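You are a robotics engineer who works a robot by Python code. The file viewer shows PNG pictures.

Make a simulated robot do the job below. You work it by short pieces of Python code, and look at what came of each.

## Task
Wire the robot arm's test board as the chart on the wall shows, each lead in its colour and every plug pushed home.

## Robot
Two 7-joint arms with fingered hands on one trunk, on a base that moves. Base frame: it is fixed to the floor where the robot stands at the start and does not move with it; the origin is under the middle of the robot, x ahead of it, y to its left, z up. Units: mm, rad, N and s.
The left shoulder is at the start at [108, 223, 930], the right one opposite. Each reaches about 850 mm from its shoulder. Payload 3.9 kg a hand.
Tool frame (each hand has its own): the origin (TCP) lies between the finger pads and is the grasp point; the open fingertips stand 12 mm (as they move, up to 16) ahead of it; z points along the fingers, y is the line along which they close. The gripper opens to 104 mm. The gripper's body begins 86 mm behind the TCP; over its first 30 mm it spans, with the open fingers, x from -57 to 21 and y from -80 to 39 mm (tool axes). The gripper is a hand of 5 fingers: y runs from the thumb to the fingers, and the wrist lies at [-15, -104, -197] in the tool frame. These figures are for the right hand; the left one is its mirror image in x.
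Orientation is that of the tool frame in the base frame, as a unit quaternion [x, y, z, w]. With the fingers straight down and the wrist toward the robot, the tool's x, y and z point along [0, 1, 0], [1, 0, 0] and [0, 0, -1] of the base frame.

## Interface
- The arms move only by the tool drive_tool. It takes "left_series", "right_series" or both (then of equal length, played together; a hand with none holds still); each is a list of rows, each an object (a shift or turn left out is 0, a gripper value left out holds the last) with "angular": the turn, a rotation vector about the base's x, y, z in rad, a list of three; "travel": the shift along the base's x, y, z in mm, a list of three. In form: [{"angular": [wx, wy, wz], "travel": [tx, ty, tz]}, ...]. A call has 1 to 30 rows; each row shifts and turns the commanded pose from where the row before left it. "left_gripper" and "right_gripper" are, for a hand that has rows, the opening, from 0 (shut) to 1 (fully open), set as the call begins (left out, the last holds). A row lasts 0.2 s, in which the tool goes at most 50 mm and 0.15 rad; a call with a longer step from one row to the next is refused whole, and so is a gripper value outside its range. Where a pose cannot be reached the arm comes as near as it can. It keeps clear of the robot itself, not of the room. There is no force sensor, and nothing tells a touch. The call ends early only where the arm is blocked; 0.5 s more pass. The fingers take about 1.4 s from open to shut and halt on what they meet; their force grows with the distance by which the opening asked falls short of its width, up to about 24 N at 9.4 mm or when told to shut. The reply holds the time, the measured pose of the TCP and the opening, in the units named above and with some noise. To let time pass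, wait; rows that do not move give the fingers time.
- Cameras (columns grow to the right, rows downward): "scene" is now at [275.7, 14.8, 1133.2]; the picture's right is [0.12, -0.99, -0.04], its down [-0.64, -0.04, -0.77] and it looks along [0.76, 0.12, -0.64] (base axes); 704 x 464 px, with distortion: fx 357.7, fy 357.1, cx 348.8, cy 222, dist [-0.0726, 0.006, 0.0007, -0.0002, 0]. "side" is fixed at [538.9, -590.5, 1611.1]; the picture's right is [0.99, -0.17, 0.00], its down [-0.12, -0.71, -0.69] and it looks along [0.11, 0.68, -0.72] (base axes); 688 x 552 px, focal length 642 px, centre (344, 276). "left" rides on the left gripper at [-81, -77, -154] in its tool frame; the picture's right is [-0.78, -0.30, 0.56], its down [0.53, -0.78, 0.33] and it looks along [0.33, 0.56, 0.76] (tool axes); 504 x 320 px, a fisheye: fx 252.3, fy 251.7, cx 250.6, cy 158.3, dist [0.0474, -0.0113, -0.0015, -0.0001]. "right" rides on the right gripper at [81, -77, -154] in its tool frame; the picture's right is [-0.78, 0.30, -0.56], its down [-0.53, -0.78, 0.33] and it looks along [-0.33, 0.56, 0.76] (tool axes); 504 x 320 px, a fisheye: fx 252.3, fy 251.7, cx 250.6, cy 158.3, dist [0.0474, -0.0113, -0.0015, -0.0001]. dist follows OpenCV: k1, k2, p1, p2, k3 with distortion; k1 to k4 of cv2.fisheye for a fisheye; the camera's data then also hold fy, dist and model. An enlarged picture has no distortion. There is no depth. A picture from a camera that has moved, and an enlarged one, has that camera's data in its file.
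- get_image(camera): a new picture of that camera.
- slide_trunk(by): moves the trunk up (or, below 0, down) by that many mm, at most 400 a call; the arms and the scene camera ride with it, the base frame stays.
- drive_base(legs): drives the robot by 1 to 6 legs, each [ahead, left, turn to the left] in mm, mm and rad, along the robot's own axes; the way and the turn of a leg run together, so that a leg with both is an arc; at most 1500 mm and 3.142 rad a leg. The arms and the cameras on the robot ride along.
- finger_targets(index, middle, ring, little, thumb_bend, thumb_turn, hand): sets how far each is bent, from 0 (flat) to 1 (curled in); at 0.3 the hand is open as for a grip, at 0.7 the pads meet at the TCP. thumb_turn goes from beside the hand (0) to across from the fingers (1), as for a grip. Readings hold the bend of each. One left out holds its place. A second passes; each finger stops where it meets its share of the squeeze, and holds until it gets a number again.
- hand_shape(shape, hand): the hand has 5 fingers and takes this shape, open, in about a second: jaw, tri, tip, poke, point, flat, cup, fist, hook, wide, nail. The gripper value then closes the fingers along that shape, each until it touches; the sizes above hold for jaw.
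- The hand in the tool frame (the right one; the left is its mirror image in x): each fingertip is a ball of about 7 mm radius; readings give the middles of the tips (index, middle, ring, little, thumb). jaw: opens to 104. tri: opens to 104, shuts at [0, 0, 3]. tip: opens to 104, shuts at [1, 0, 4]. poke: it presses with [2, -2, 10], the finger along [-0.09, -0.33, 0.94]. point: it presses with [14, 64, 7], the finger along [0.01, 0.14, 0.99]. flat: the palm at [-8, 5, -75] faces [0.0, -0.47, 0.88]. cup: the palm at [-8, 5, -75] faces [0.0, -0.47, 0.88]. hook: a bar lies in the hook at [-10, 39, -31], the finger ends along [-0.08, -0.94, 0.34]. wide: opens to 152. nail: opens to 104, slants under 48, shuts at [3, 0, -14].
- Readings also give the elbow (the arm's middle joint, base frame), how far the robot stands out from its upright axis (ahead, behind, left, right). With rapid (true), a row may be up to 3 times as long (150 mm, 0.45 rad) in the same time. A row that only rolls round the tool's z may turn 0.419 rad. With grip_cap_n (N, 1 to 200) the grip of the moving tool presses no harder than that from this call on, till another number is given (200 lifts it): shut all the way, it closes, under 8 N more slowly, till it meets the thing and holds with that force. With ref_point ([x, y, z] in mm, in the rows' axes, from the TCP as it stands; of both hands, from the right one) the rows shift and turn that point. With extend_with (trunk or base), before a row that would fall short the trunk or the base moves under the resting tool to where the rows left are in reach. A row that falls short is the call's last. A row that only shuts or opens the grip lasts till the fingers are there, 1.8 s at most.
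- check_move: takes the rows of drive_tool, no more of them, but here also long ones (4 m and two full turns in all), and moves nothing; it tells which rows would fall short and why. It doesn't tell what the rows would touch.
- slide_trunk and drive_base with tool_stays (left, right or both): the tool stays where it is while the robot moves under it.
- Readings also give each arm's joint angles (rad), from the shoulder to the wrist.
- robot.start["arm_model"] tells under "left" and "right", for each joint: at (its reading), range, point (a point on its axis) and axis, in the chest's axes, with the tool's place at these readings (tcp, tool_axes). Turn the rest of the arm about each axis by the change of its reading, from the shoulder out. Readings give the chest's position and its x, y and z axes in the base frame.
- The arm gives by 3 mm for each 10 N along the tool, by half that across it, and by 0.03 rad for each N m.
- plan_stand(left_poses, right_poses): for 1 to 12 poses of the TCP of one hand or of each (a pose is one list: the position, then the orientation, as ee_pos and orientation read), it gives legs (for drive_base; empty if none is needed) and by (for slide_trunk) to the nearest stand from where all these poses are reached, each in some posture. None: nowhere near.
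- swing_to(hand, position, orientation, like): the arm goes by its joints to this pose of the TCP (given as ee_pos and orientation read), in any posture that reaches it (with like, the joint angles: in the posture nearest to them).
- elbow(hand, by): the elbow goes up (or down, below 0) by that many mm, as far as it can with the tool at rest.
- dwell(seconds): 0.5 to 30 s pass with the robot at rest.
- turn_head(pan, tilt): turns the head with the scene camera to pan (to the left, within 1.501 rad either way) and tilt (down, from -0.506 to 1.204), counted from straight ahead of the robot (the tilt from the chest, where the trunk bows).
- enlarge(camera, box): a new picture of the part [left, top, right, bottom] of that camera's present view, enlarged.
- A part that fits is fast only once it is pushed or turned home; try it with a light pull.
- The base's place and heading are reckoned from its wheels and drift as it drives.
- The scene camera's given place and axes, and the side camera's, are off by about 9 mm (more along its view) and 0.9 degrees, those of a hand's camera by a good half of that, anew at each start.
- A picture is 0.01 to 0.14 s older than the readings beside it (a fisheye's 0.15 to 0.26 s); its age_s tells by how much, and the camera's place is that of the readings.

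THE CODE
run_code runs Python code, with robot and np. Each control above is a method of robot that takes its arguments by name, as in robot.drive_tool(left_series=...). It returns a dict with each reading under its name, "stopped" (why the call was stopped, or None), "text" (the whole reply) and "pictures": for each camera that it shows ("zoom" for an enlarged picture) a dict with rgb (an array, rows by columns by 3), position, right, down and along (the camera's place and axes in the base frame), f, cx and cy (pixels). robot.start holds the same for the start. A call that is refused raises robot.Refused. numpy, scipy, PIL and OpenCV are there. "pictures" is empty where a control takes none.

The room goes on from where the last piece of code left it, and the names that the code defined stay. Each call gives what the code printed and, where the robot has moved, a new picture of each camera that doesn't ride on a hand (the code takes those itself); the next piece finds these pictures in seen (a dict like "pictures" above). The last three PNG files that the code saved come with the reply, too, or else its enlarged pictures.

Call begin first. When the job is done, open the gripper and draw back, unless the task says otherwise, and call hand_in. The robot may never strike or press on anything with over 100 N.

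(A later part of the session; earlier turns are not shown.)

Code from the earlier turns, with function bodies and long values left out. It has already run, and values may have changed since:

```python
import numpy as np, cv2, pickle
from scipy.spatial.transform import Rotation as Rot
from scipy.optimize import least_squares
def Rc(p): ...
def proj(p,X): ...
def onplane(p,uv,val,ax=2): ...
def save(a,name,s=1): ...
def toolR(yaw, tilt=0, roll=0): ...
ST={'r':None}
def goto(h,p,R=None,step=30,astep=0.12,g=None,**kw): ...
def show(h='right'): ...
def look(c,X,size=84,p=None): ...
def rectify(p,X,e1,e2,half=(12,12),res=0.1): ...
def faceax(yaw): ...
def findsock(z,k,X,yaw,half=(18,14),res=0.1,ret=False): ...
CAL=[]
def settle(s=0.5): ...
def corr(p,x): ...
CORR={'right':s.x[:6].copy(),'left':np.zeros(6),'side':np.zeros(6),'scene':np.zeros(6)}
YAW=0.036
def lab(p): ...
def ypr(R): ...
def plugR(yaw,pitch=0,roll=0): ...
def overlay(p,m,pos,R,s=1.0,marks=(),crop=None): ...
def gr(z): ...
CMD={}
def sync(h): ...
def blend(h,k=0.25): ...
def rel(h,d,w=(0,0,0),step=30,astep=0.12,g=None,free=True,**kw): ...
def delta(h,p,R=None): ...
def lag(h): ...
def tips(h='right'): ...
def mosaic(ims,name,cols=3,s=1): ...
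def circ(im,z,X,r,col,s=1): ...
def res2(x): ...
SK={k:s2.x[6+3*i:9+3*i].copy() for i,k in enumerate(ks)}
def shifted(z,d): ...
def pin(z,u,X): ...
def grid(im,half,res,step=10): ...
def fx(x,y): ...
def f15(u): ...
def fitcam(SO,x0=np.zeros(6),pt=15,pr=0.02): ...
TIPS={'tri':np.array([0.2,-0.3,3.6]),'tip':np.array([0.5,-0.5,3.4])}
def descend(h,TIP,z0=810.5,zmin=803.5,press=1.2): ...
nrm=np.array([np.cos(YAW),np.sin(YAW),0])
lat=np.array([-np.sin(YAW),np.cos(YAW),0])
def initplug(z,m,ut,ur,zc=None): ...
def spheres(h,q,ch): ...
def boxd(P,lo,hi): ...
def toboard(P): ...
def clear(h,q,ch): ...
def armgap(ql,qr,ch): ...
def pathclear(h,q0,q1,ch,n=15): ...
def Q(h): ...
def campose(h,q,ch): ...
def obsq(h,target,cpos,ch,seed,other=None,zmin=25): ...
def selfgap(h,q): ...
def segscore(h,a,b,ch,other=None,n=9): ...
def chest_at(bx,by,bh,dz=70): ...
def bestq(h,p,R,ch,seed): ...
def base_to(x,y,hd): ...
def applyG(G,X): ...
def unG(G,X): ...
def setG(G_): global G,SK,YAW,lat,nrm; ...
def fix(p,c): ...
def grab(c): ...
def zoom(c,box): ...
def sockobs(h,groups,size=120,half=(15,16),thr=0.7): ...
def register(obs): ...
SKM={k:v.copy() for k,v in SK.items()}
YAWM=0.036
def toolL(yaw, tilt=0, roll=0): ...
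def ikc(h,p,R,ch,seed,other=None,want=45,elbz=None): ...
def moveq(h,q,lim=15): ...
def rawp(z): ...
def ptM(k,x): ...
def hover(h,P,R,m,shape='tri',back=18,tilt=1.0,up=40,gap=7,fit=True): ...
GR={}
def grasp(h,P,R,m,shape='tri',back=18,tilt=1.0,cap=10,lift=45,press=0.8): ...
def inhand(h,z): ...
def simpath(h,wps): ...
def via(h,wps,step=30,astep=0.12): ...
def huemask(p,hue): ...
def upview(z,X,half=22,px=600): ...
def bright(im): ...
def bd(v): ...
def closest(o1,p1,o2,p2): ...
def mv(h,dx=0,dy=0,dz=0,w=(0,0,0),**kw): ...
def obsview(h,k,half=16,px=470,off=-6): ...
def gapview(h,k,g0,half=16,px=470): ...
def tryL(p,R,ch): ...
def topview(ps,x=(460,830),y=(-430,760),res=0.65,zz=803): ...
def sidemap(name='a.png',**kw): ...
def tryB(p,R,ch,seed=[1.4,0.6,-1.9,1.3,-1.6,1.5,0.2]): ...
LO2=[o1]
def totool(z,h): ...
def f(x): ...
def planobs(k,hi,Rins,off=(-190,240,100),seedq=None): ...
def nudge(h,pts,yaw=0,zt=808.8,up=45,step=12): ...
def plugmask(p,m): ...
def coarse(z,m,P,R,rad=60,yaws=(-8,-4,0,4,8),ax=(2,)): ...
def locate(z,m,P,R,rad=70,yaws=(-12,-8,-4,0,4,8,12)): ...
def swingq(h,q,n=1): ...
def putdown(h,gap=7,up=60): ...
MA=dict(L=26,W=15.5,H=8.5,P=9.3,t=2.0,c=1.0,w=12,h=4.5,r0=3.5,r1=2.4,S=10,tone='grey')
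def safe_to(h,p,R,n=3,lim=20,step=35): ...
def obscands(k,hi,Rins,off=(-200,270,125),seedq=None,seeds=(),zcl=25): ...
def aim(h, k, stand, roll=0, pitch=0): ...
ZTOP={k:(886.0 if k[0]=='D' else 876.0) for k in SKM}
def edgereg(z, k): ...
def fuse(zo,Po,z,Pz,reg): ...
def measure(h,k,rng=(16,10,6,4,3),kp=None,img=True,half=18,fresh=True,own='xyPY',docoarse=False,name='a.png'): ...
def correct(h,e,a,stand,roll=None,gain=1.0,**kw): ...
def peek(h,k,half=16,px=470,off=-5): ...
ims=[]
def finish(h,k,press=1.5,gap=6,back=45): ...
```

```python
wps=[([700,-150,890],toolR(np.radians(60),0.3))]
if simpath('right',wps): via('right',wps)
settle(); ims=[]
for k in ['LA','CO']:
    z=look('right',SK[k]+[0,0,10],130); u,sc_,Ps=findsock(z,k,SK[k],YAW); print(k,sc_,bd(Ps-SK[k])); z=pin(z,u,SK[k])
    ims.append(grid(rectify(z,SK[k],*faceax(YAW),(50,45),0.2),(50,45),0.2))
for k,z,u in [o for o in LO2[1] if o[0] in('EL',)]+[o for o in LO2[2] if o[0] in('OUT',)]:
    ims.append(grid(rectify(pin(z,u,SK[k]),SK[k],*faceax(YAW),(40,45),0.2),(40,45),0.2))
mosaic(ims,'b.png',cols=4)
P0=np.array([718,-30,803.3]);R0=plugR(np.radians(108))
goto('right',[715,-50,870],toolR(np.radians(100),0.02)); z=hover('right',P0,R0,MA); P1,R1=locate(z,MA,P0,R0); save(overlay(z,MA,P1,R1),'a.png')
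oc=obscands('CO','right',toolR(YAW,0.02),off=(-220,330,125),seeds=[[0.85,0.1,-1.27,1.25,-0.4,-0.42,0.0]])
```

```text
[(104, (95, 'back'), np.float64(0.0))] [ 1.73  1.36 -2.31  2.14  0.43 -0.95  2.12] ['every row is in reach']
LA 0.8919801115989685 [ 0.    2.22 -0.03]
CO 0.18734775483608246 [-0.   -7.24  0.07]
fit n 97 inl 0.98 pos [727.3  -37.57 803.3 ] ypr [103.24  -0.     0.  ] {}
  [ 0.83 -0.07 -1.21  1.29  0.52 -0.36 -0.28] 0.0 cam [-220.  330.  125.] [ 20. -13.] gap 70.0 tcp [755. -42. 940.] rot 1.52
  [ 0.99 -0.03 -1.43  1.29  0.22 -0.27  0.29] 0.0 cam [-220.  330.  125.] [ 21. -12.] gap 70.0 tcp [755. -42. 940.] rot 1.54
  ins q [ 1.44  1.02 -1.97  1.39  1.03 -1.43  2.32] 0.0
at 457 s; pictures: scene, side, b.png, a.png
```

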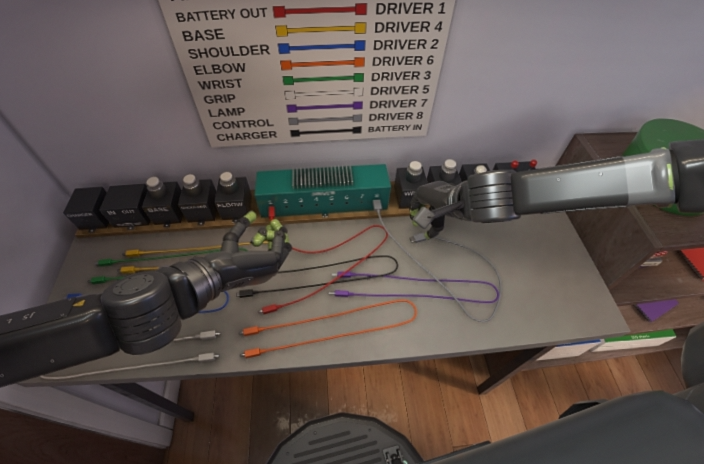

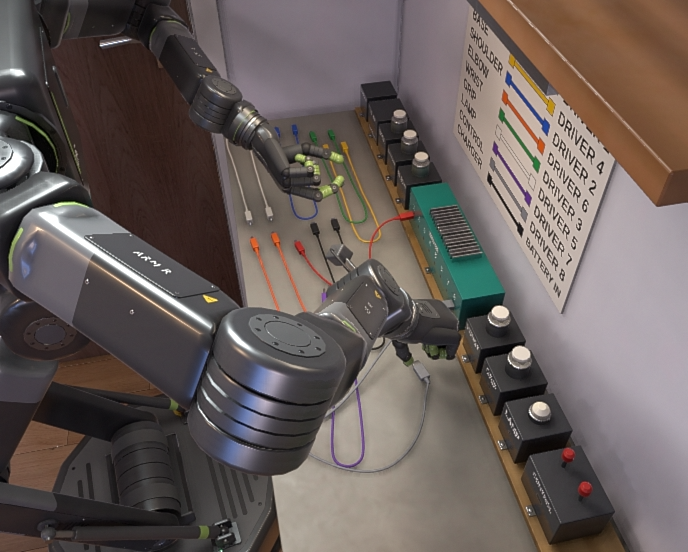

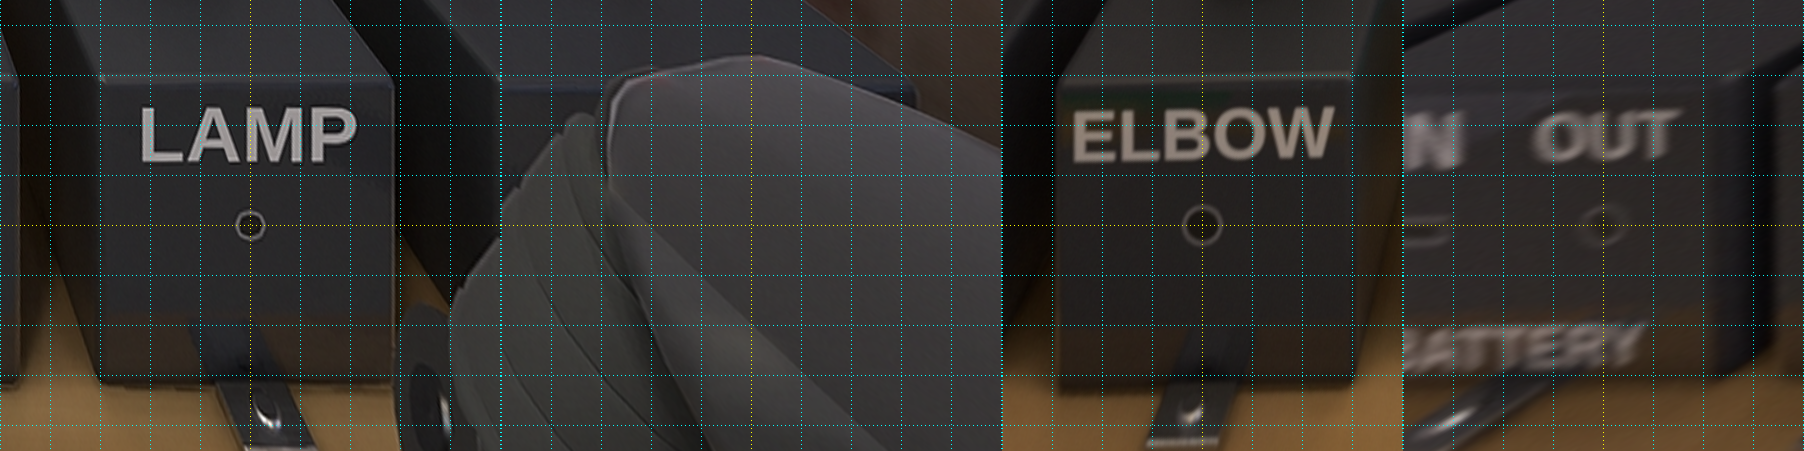

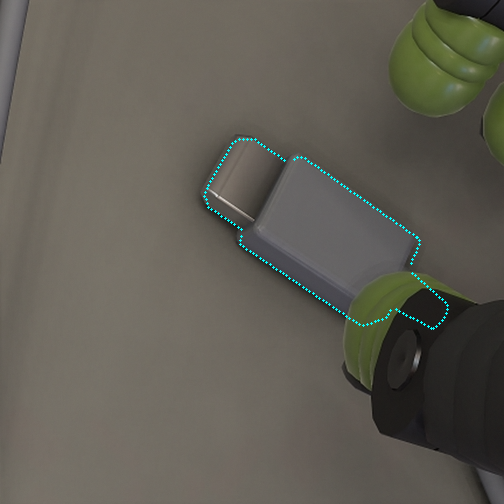

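```python
for k in ZTOP:
    if k[0]!='D': ZTOP[k]=874.8
zc_=corr(CAL[6]['z']['CO'],CORR['right']); u,sc_,Ps=findsock(zc_,'CO',SKM['CO'],YAWM); imco=grid(rectify(pin(zc_,u,SKM['CO']),SKM['CO'],*faceax(YAWM),(50,45),0.16),(50,45),0.16)
def grasp(h,P,R,m,shape='tri',back=18,tilt=1.0,cap=10,lift=45,press=0.8,dyaw=0):
    yaw=np.radians(ypr(R)[0]+dyaw); Rg=(toolR if h=='right' else toolL)(yaw,np.radians(tilt)); TIP=TIPS[shape]*([1,1,1] if h=='right' else [-1,1,1])
    gp=P+R@[-back,0,0]; gp[2]=828
    goto(h,gp-Rg@TIP,Rg); zc=descend(h,TIP,press=press)
    rel(h,[0,0,0],g=0.0,grip_cap_n=cap); settle(); zb=look(h,P+R@[-12,0,0],84)
    P2,R2=locate(zb,m,P,plugR(yaw),rad=40,yaws=(-6,-3,0,3,6))
    GR[h]=dict(m=m,p=Rc(zb).T@(P2-zb['position']),R=Rc(zb).T@R2)
    print('width',ST['r'][h+'_width'])
    rel(h,[0,0,lift],step=10); settle(); zc=look(h,P2+R2@[-12,0,lift],84); P3,R3=inhand(h,zc)
    GR['gims']=[overlay(dict(zb,rgb=bright(zb['rgb'])),m,P2,R2),overlay(dict(zc,rgb=bright(zc['rgb'])),m,P3,R3)]
    return GR['gims']
gi=grasp('right',P1,R1,MA,back=17,tilt=0.0,cap=5,lift=42,press=1.2)
p,R=aim('right','CO',14)
wps=[([725,-120,900],toolR(np.radians(60),0.05)),([725,-240,885],toolR(np.radians(20),0.03)),(p-nrm*25,R),(p,R)]
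mosaic(gi+[imco],'b.png')
if simpath('right',wps):
    via('right',wps); show()
    safe_to('left',oc[0][2],oc[0][3],n=2,step=45); show('left')
    e,a=measure('right','CO',docoarse=True)
```

```text
descend [(809.0, 0.4), (807.5, 1.7), (806.0, 3.2)] contact 809.2
fit n 57 inl 0.98 pos [722.27 -39.95 803.3 ] ypr [109.12  -0.     0.  ] {}
width 12.0
[(161, (78, 'boxes'), np.float64(0.0)), (223, (100, 'boxes'), np.float64(0.0)), (303, (53, 'back'), np.float64(0.0)), (344, (28, 'back'), np.float64(0.1))] [ 1.4   0.98 -1.91  1.3   1.08 -1.49  2.32] ['every row is in reach']
right t 469.7 p [ 773.  -292.7  853.6] x [0.997, -0.076, 0.002] y [-0.076, -0.997, 0.002] w 12.2 q [1.41, 0.983, -1.916, 1.307, 1.079, -1.491, 2.323] elb [519.5, -299.5, 1192.1]
[(204, (14, 'handle'), np.float64(0.0))] [ 0.95  0.39 -1.43  1.85  0.28 -0.55 -0.49] ['every row is in reach']
[(77, (108, 'boxes'), np.float64(0.0))] [ 0.84 -0.06 -1.23  1.28  0.51 -0.34 -0.24] ['every row is in reach']
left t 473.8 p [754.  -42.1 939. ] x [0.762, 0.45, 0.467] y [0.164, -0.831, 0.532] w 23.5 q [0.85, -0.059, -1.257, 1.292, 0.463, -0.333, -0.178] elb [448.4, 366.3, 1022.2]
sock 0.76 tip [-12.13   0.39   4.19] ypr [ 4.1  3.2 -0.2] own shift [ 0.   1.1 -0.5] edge (-1.7, 42, 42) w 12.2 lag [ 1.4 -0.4  0.4] depth 185.7
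at 474 s; pictures: scene, side, b.png, a.png
```

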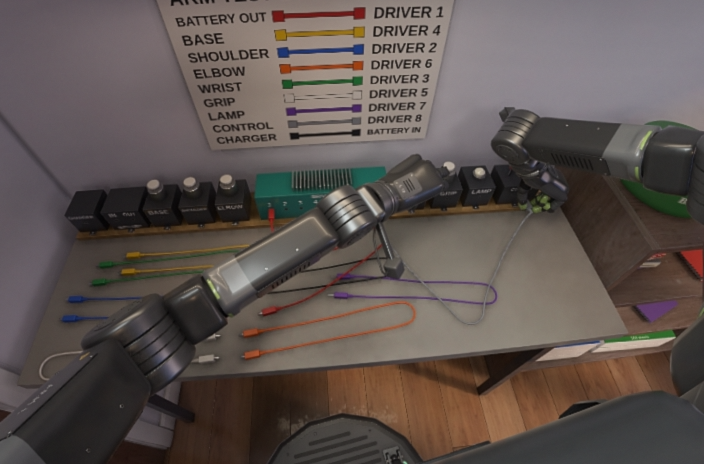

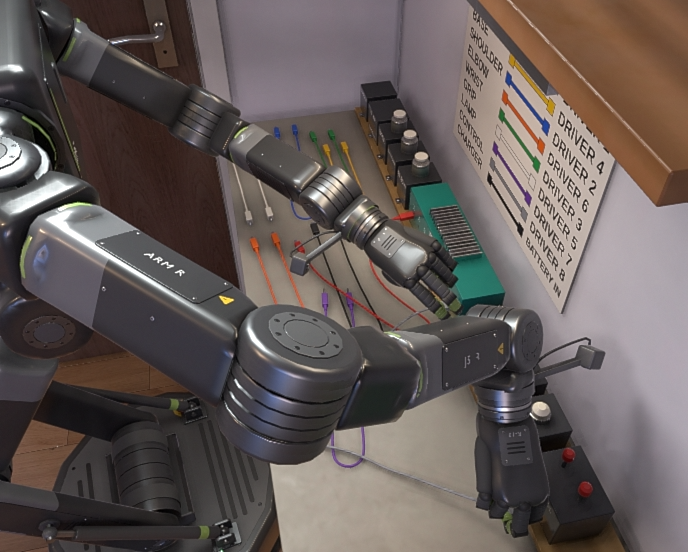

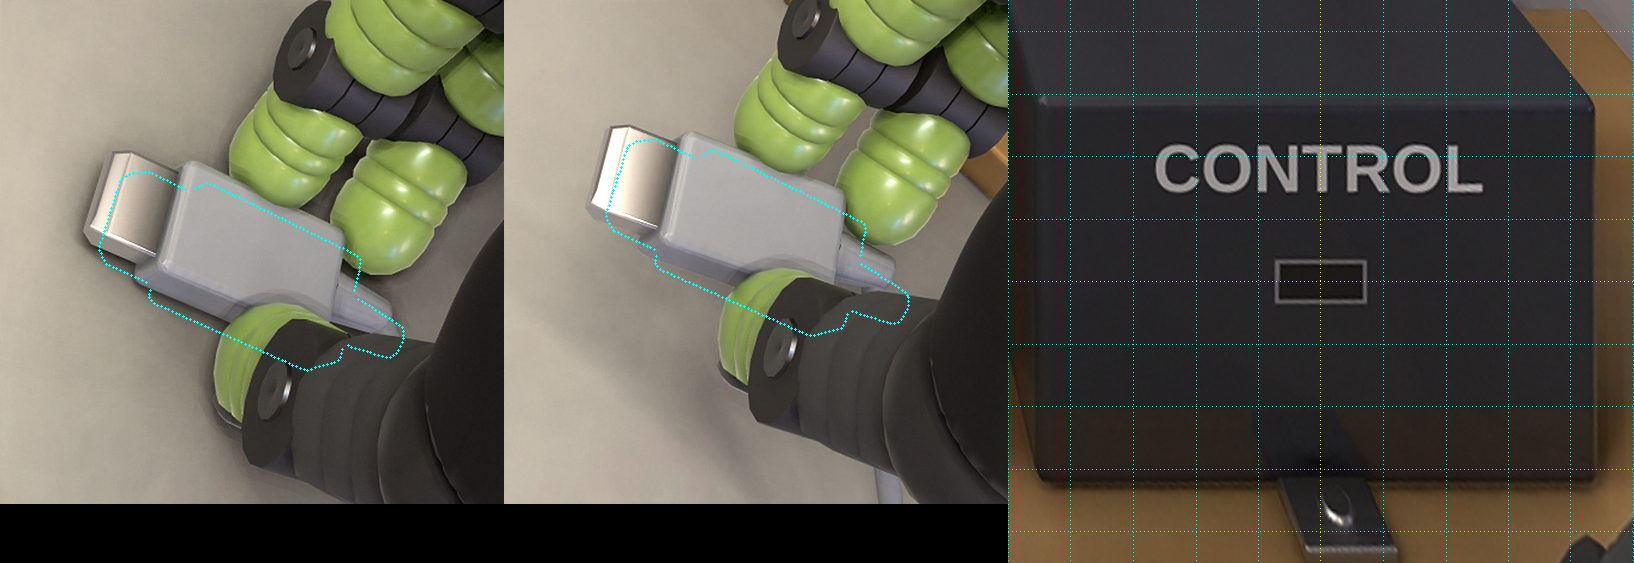

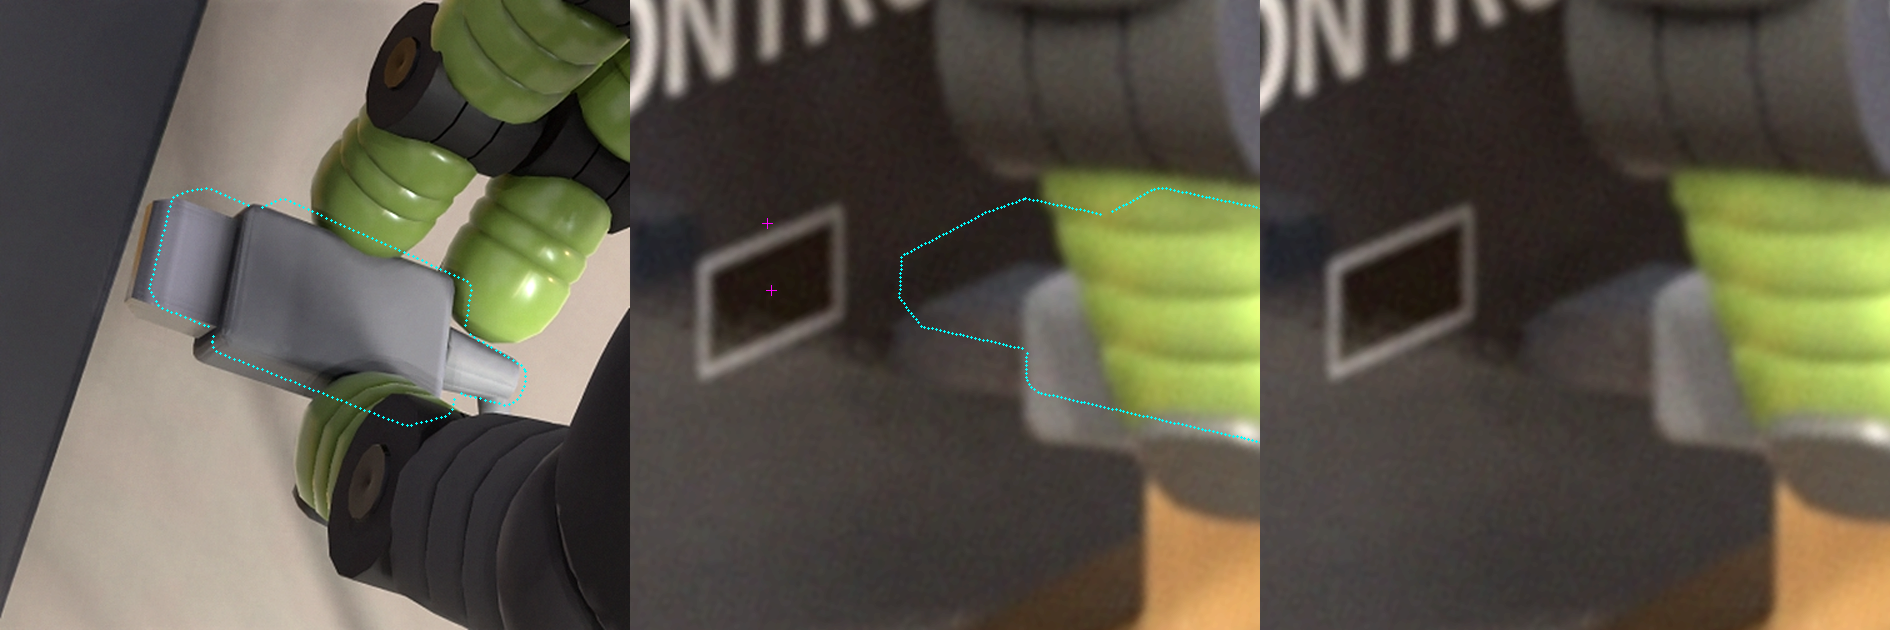

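```python
MA.update(H=9.3); GR['right']['m']=MA
def kpfit(h,k,own,obs,name='a.png',rollsd=2.0):
    m=GR[h]['m']; z,zp,sc_,er=GR['last']; v=GR['v']; P0,R0=GR[h]['P'],GR[h]['Rw']; r0=ypr(R0)[2]
    def un(x): return P0+x[:3],R0@Rot.from_rotvec(x[3:6]/20).as_matrix(),shifted(z,nrm*x[6]+lat*x[7]+[0,0,x[8]])
    def f(x):
        P,R,zz=un(x); out=[]
        for u,X in own: out+=list((proj(zz,P+R@np.array(X))-((np.array(u)+.5)/1.25-.5))/2.0)
        for u,X in obs: out+=list((proj(v,P+R@np.array(X))-(np.array(u)-[630,0]))/4.0)
        return np.r_[out,x[6]/(0.35 if er else 1),x[7]/1.0,x[8]/1.0,(ypr(R)[2]-r0)/rollsd]
    s=least_squares(f,np.zeros(9),loss='soft_l1'); P,R,zz=un(s.x)
    GR[h].update(p=Rc(z).T@(P-zz['position']),R=Rc(z).T@R,P=P,Rw=R)
    tip=P+R@[m['P'],0,0]; e=bd(tip-SK[k]); a=ypr(R)-[np.degrees(YAW),0,0]; print('tip',e,'ypr',a,'shift',s.x[6:],'res',s.fun.round(1),'depth',GR[h]['p'][2])
    mosaic([overlay(dict(zz,rgb=bright(z['rgb'])),m,P,R,1.25),overlay(v,m,P,R,marks=[SK[k],tip-nrm*e[0]])],name); return e,a
w2,h2=7.4,4.3
e,a=kpfit('right','CO',[((250,209),(-.3,-w2,h2)),((220,332),(-.3,w2,h2)),((452,281),(-25.7,-w2,h2)),((441,391),(-25.7,w2,h2)),((197,356),(-.3,w2,-h2)),((151,204),(9.3,-5,1.2)),((129,299),(9.3,5,-1.2))],
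  [((1026,290),(-.3,w2,h2)),((1028,438),(-.3,w2,-h2)),((893,350),(9.3,5,0)),((1130,452),(-8,7.6,-4.5))])
```

```text
tip [-11.46  -0.13  -0.63] ypr [ 4.32 -4.32  5.29] shift [0.22 0.75 0.7 ] res [-0.1 -2.3  2.5 -0.2  1.2 -0.9  0.3  5.2 -2.3  0.9 -0.2  0.1 -2.6 -0.  -0.8 -0.3 -0.6  0.6  0.6 -1.   4.1  0.7  0.6  0.8  0.7  2.8] depth 189.26371517545752
at 474 s; pictures: a.png
```

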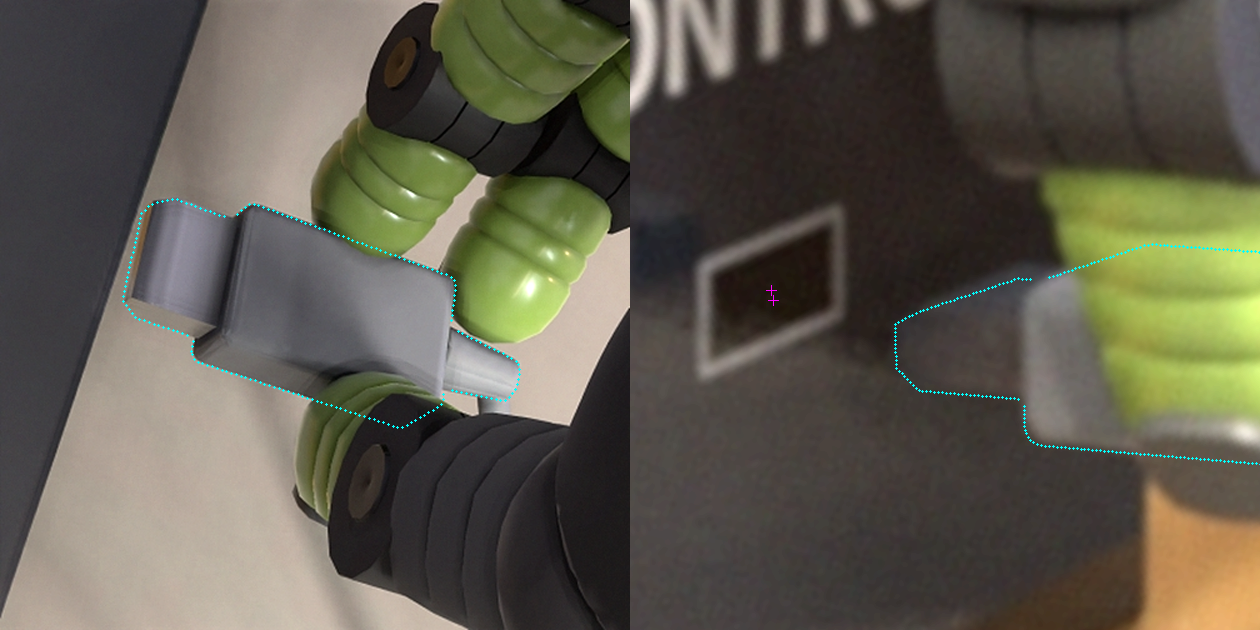

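```python
print(e,a)
correct('right',e,a*np.array([1,0.3,0]),3.0)
e,a=measure('right','CO',kp=None,rng=(5,3,2))
```

```text
[-11.46  -0.13  -0.63] [ 4.32 -4.32  5.29]
sock 0.51 tip [-4.4   0.66 -2.6 ] ypr [-0.4 -3.   5.2] own shift [ 0.1  1.7 -0.7] edge (-2.2, 41, 42) w 12.2 lag [-0.9 -0.9  0.8] depth 189.1
at 476 s; pictures: scene, side, a.png
```

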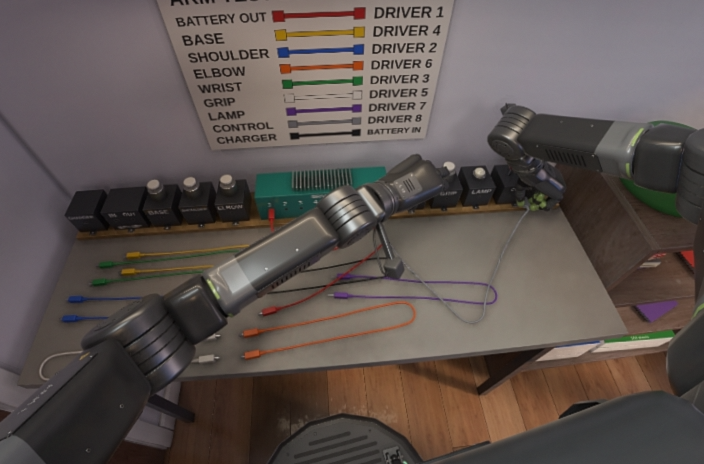

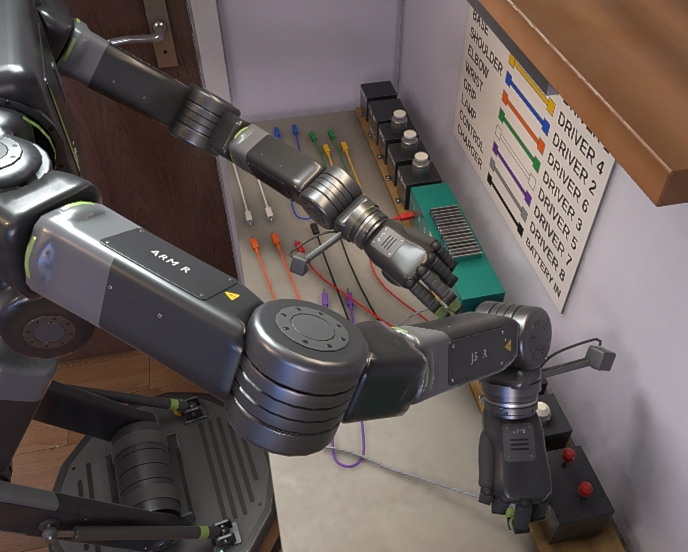

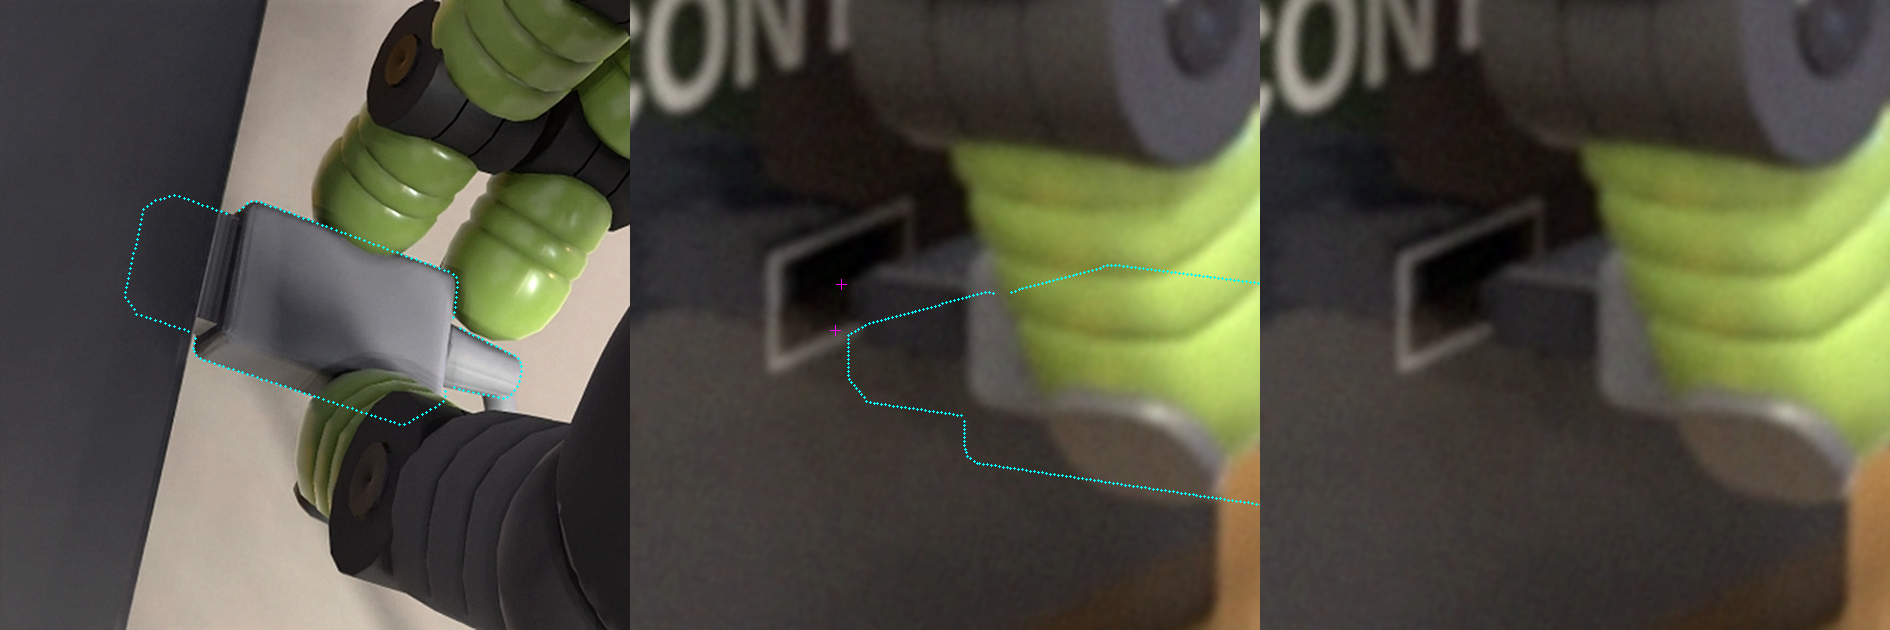

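```python
v=GR['v']; im=cv2.resize(v['rgb'][170:470,110:430],None,fx=3,fy=3,interpolation=cv2.INTER_CUBIC)
im=np.clip((im/255.)**0.7*300,0,255).astype(np.uint8)
e,a=measure('right','CO',kp=((242,342),(7.3,6,-2.25),True),fresh=False,name='b.png')
save(im,'a.png')
```

```text
sock 0.51 tip [-3.7  -0.78  0.43] ypr [-0.3 -2.7  5.2] own shift [-0.  -0.6  0.3] edge (-2.2, 41, 42) w 12.2 lag [-0.9 -0.9  0.8] depth 186.8
at 476 s; pictures: b.png, a.png
```

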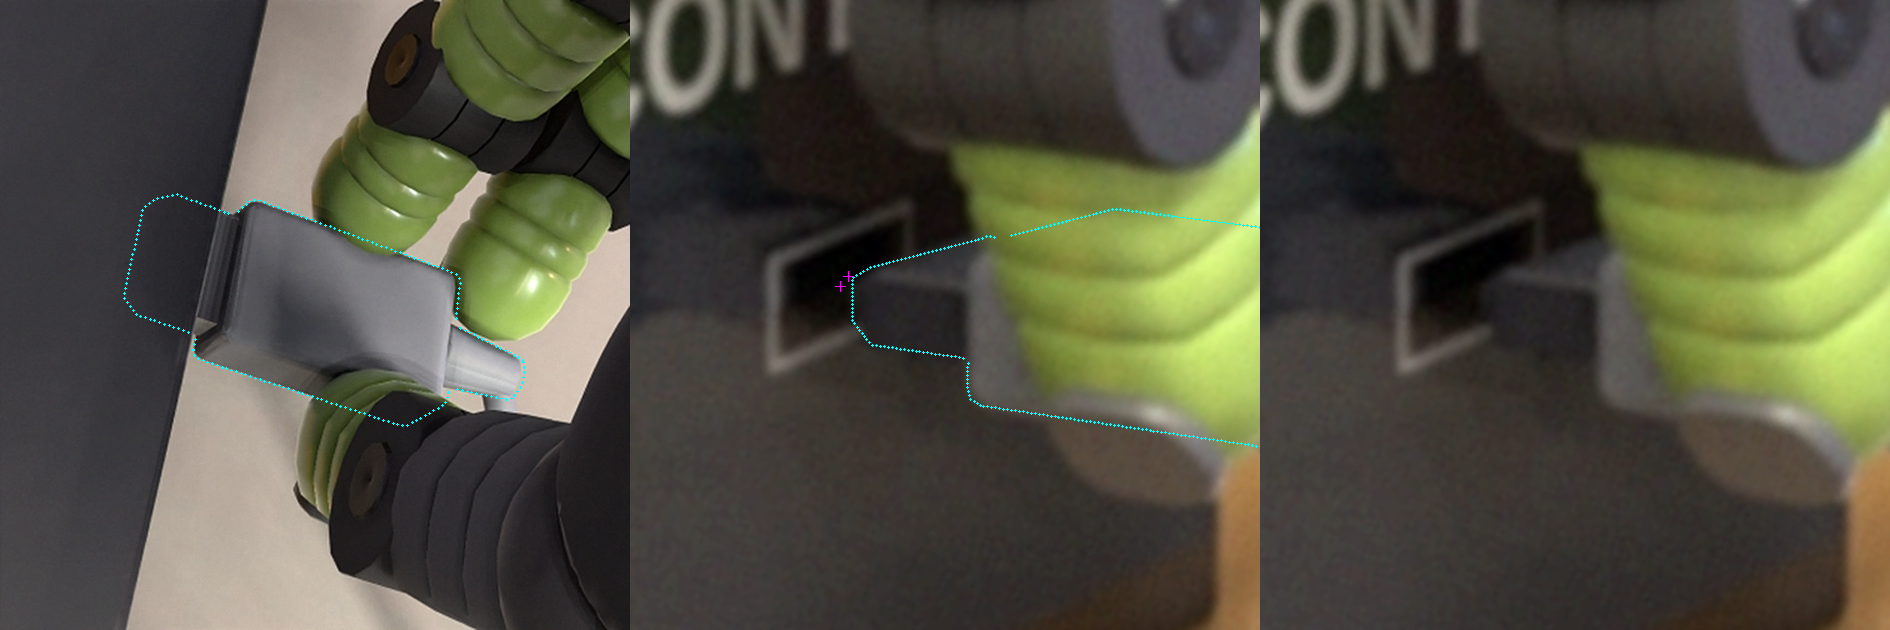

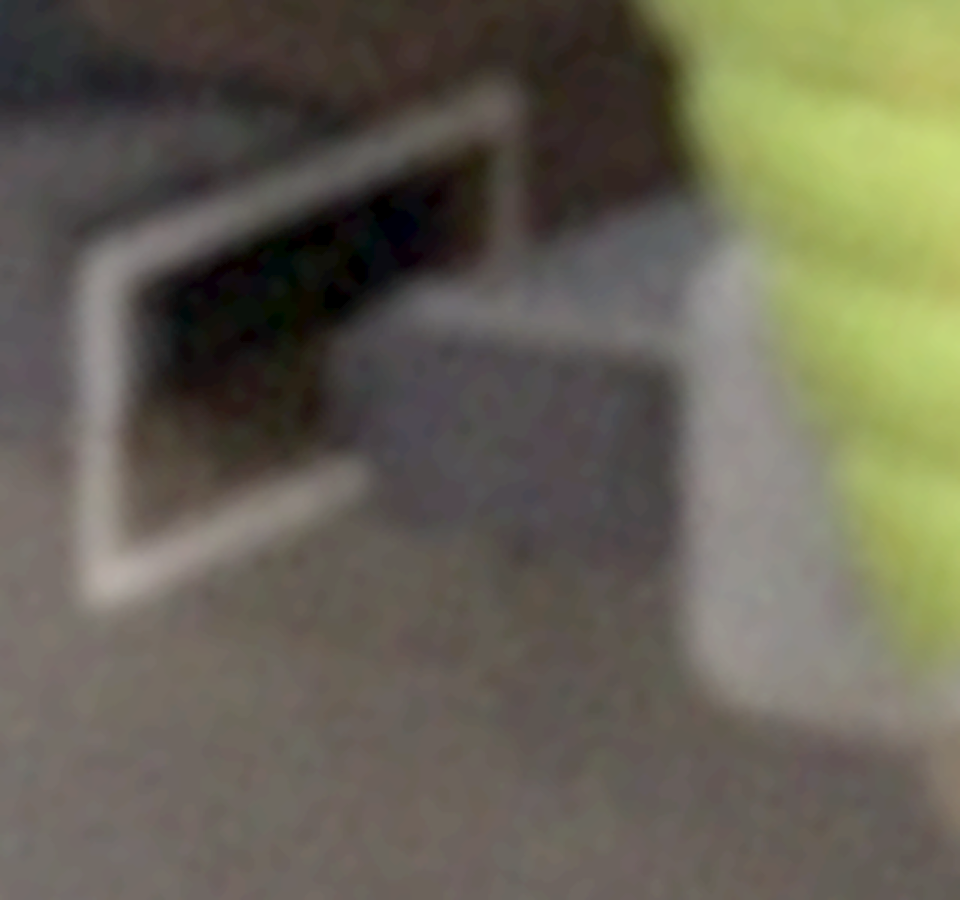

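```python
correct('right',e*[1,0.8,0.8],a*np.array([0,0.3,0]),1.5)
ims=[peek('right','CO')]
mv('right',2.5); ims.append(peek('right','CO'))
mv('right',2.0); ims.append(peek('right','CO'))
mosaic(ims,'a.png')
```

```text
lag [ 1.2  1.5 -0.2] w 12.2
  lag [-2.  -0.6  0.8] w 10.6
  lag [-2.5  0.2  0.7] w 10.6
at 479 s; pictures: scene, side, a.png
```

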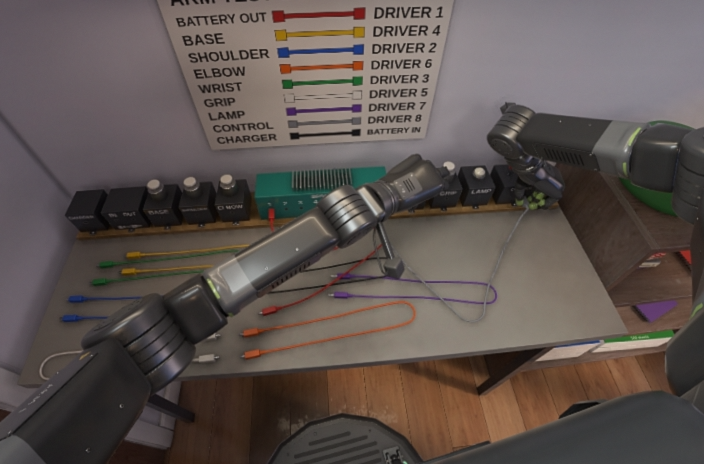

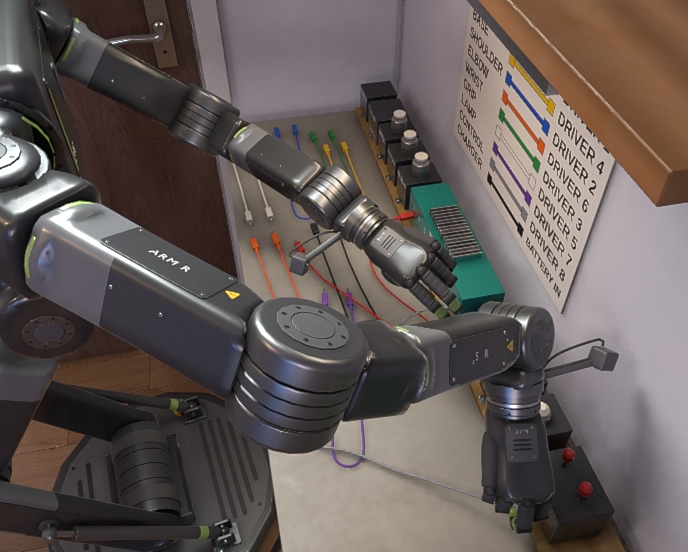

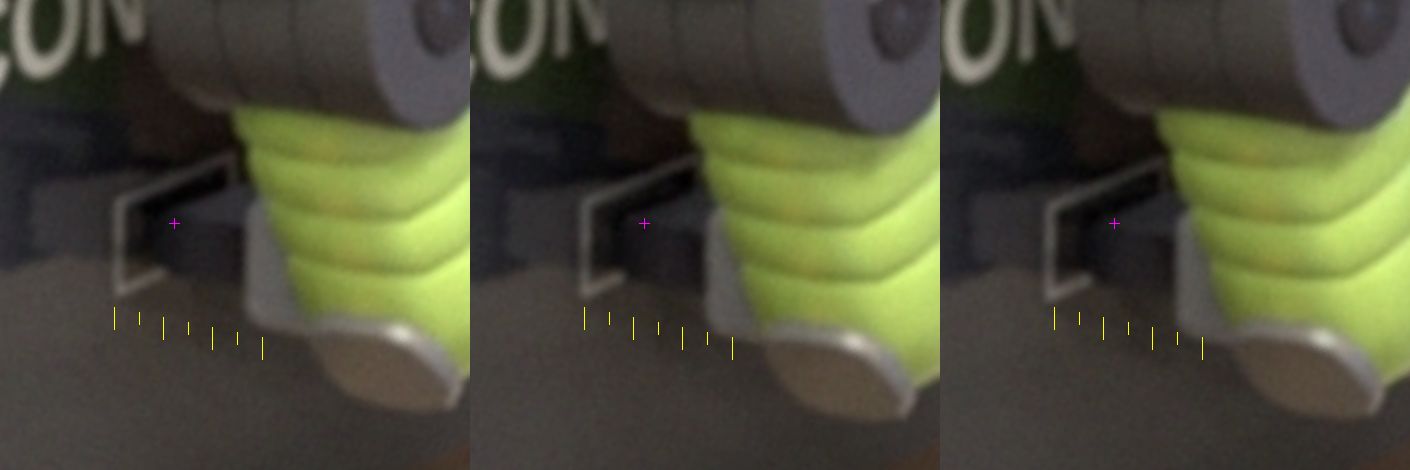

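```python
e,a=measure('right','CO',kp=None,rng=(3,2),img=False)
im1=GR['ims']+[GR['v']['rgb']]
mv('right',-5.5)
e,a=measure('right','CO',kp=None,rng=(3,2),img=False)
mosaic(im1+GR['ims']+[GR['v']['rgb']],'a.png')
z=look('right',CMD['right'][0]+nrm*40,220); save(bright(z['rgb']),'b.png',2)
```

```text
sock 0.41 tip [-0.24 -0.   -0.46] ypr [ 0.8 -2.   5.4] own shift [ 0.   0.1 -0.1] edge (-1.9, 42, 42) w 10.6 lag [-2.5  0.2  0.6] depth 187.5
sock 0.46 tip [-2.78 -0.86  0.92] ypr [-0.8  1.   5.3] own shift [-0.  -0.3  0.1] edge (-1.7, 42, 42) w 11.0 lag [-1.  -1.5  1.3] depth 187.9
at 481 s; pictures: scene, side, a.png, b.png
```

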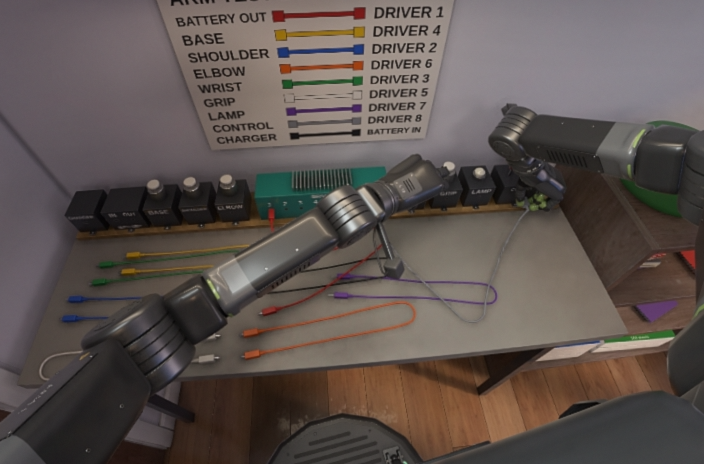

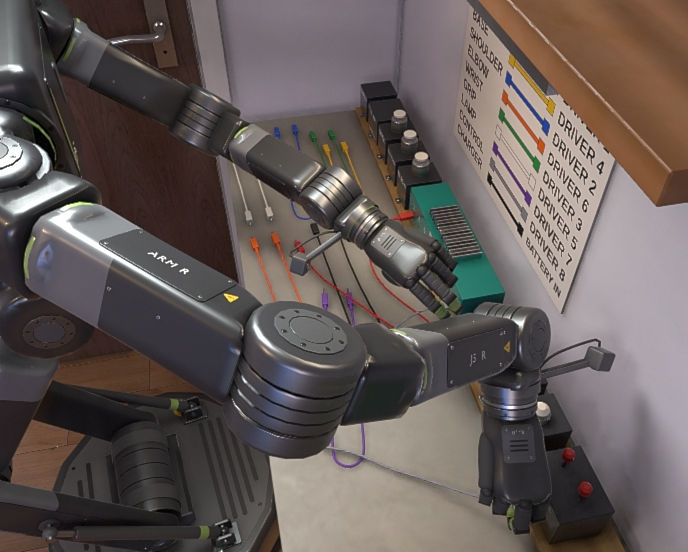

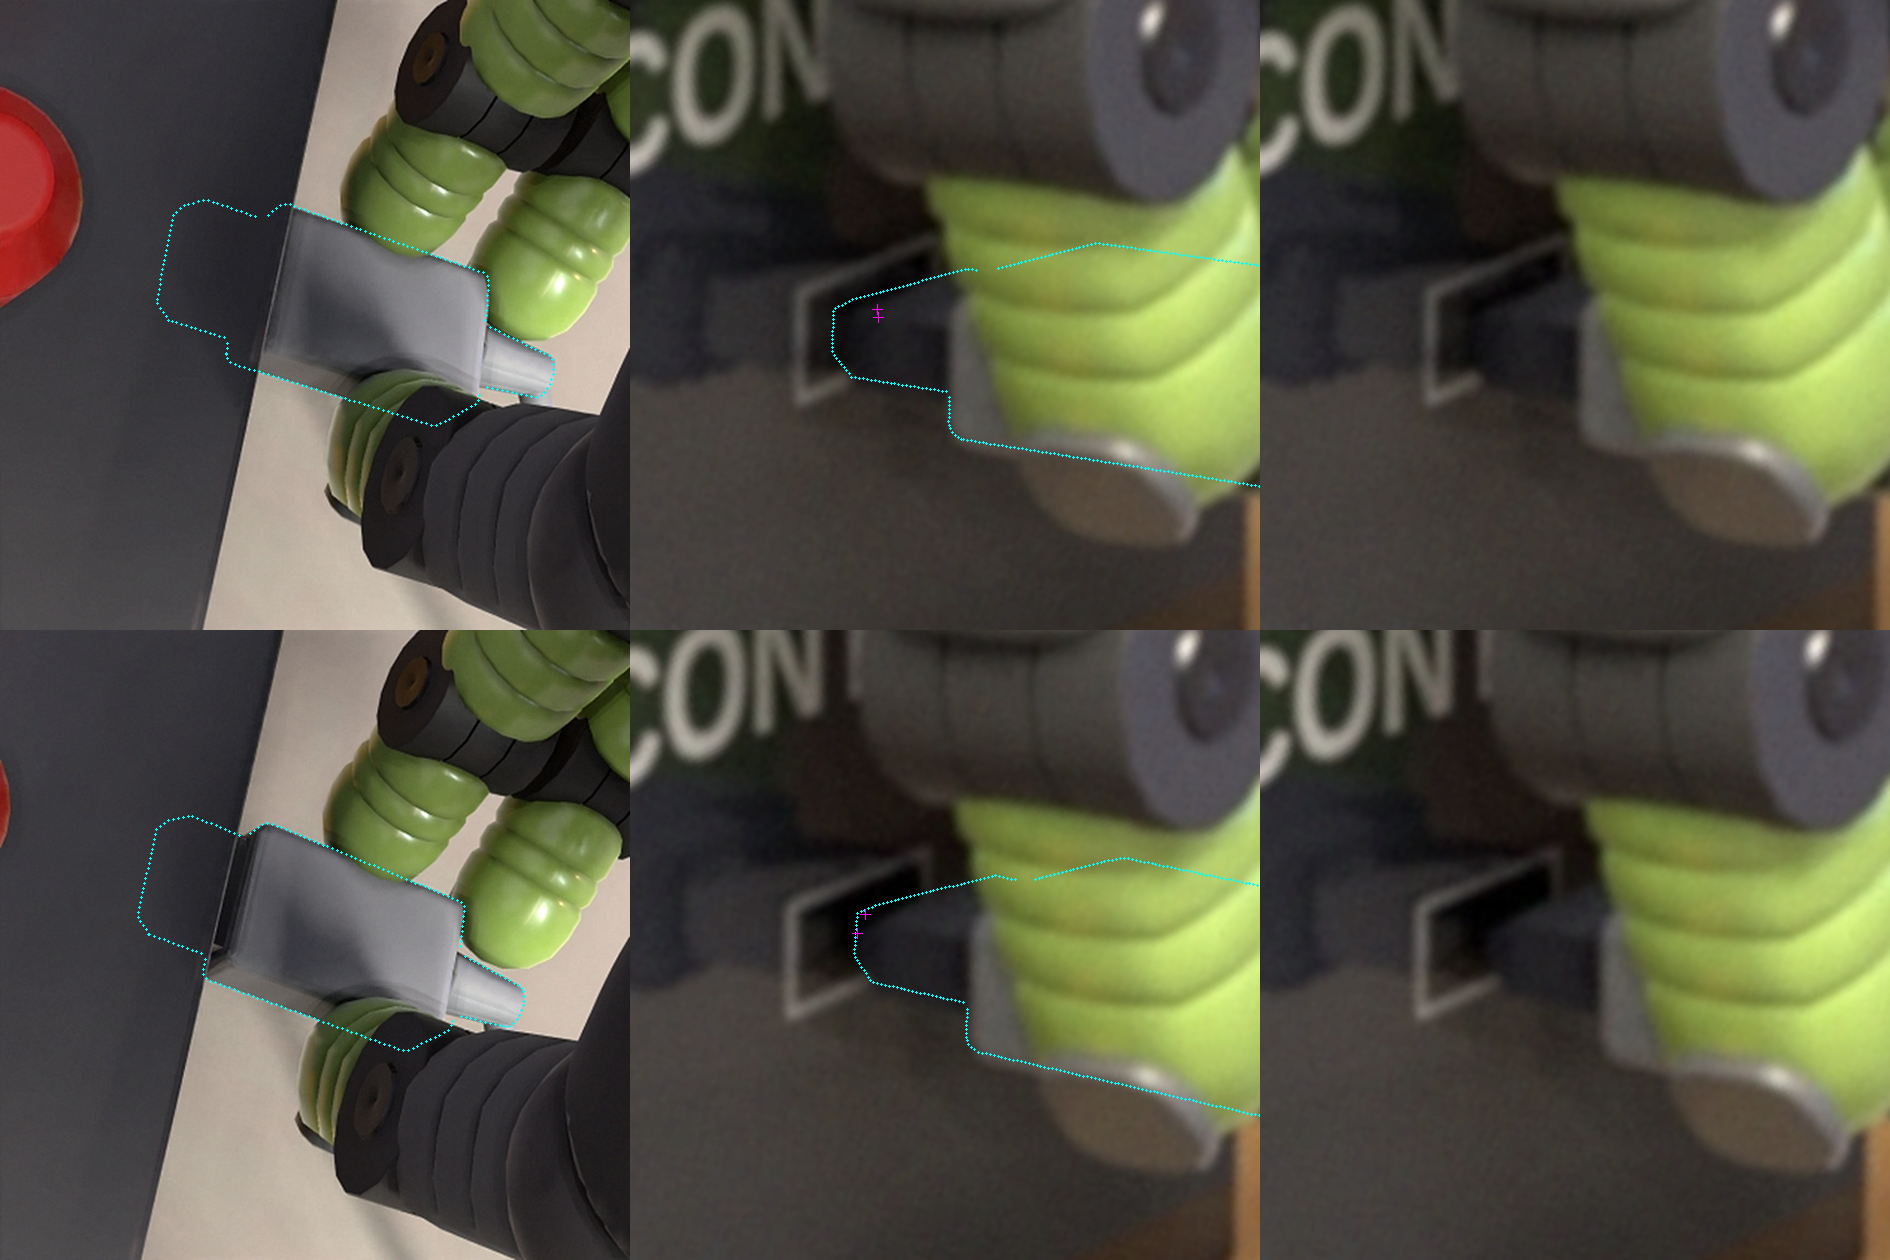

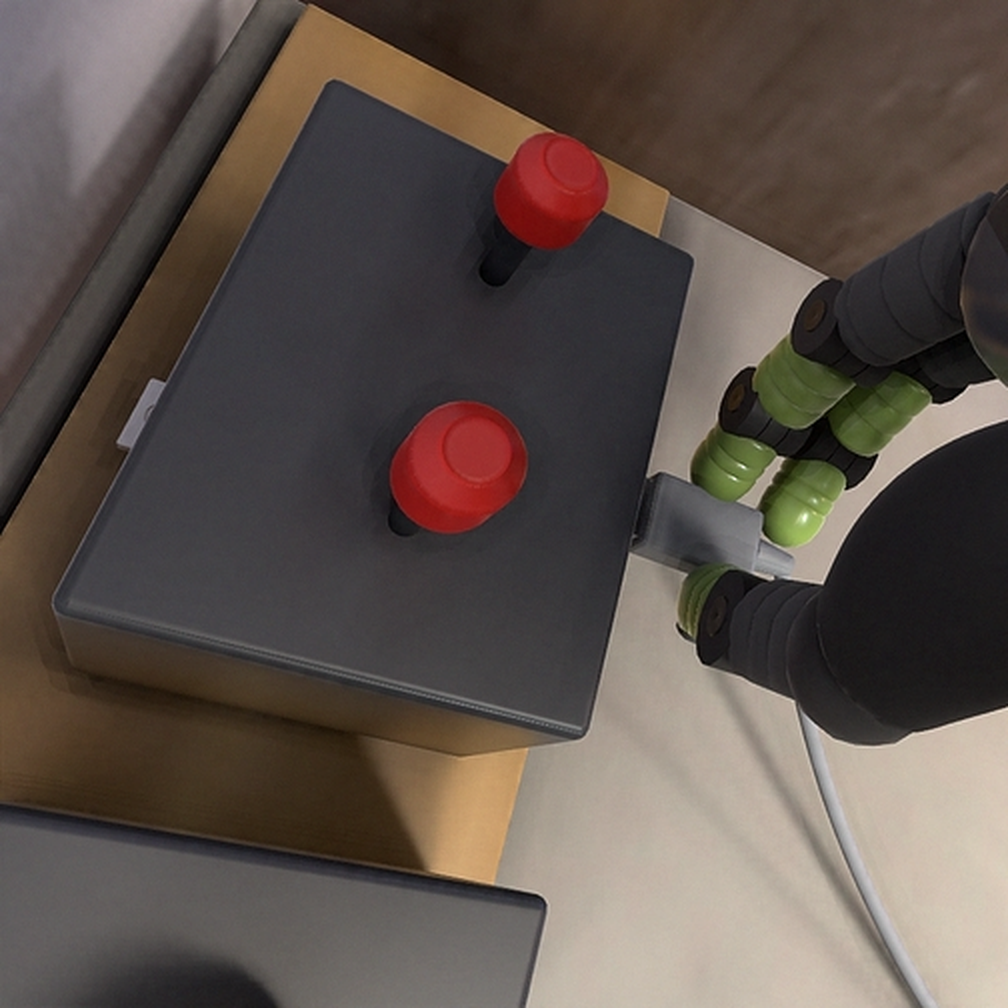

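```python
pts={'A':(693,258),'B':(586,740),'C':(329,79),'D':(52,610)}
W={k:bd(onplane(z,(np.array(u)+.5)/2-.5,874.9)-SK['CO']) for k,u in pts.items()}
print(W, (W['A']+W['B'])/2,(W['C']+W['D'])/2)
print(bd(onplane(z,(np.array((464,757))+.5)/2-.5,812)-SK['CO']), bd(z['position']-SK['CO']))
v=GR['v']; im=cv2.resize(v['rgb'][170:470,110:430],None,fx=3,fy=3,interpolation=cv2.INTER_CUBIC)
im=np.clip((im/255.)**0.6*300,0,255).astype(np.uint8); save(im,'a.png')
zz,zp,_,_=GR['last']; print(bd(zp['position']-SK['CO']))
```

```text
{'A': array([  2.54, -40.49,  29.7 ]), 'B': array([ 2.34, 47.84, 29.7 ]), 'C': array([ 70.93, -40.1 ,  29.7 ]), 'D': array([70.68, 47.9 , 29.7 ])} [ 2.44  3.68 29.7 ] [70.81  3.9  29.7 ]
[  1.76  47.39 -33.2 ] [ 56.54  67.05 166.04]
[-230.75  336.46  121.52]
at 481 s; pictures: a.png
```

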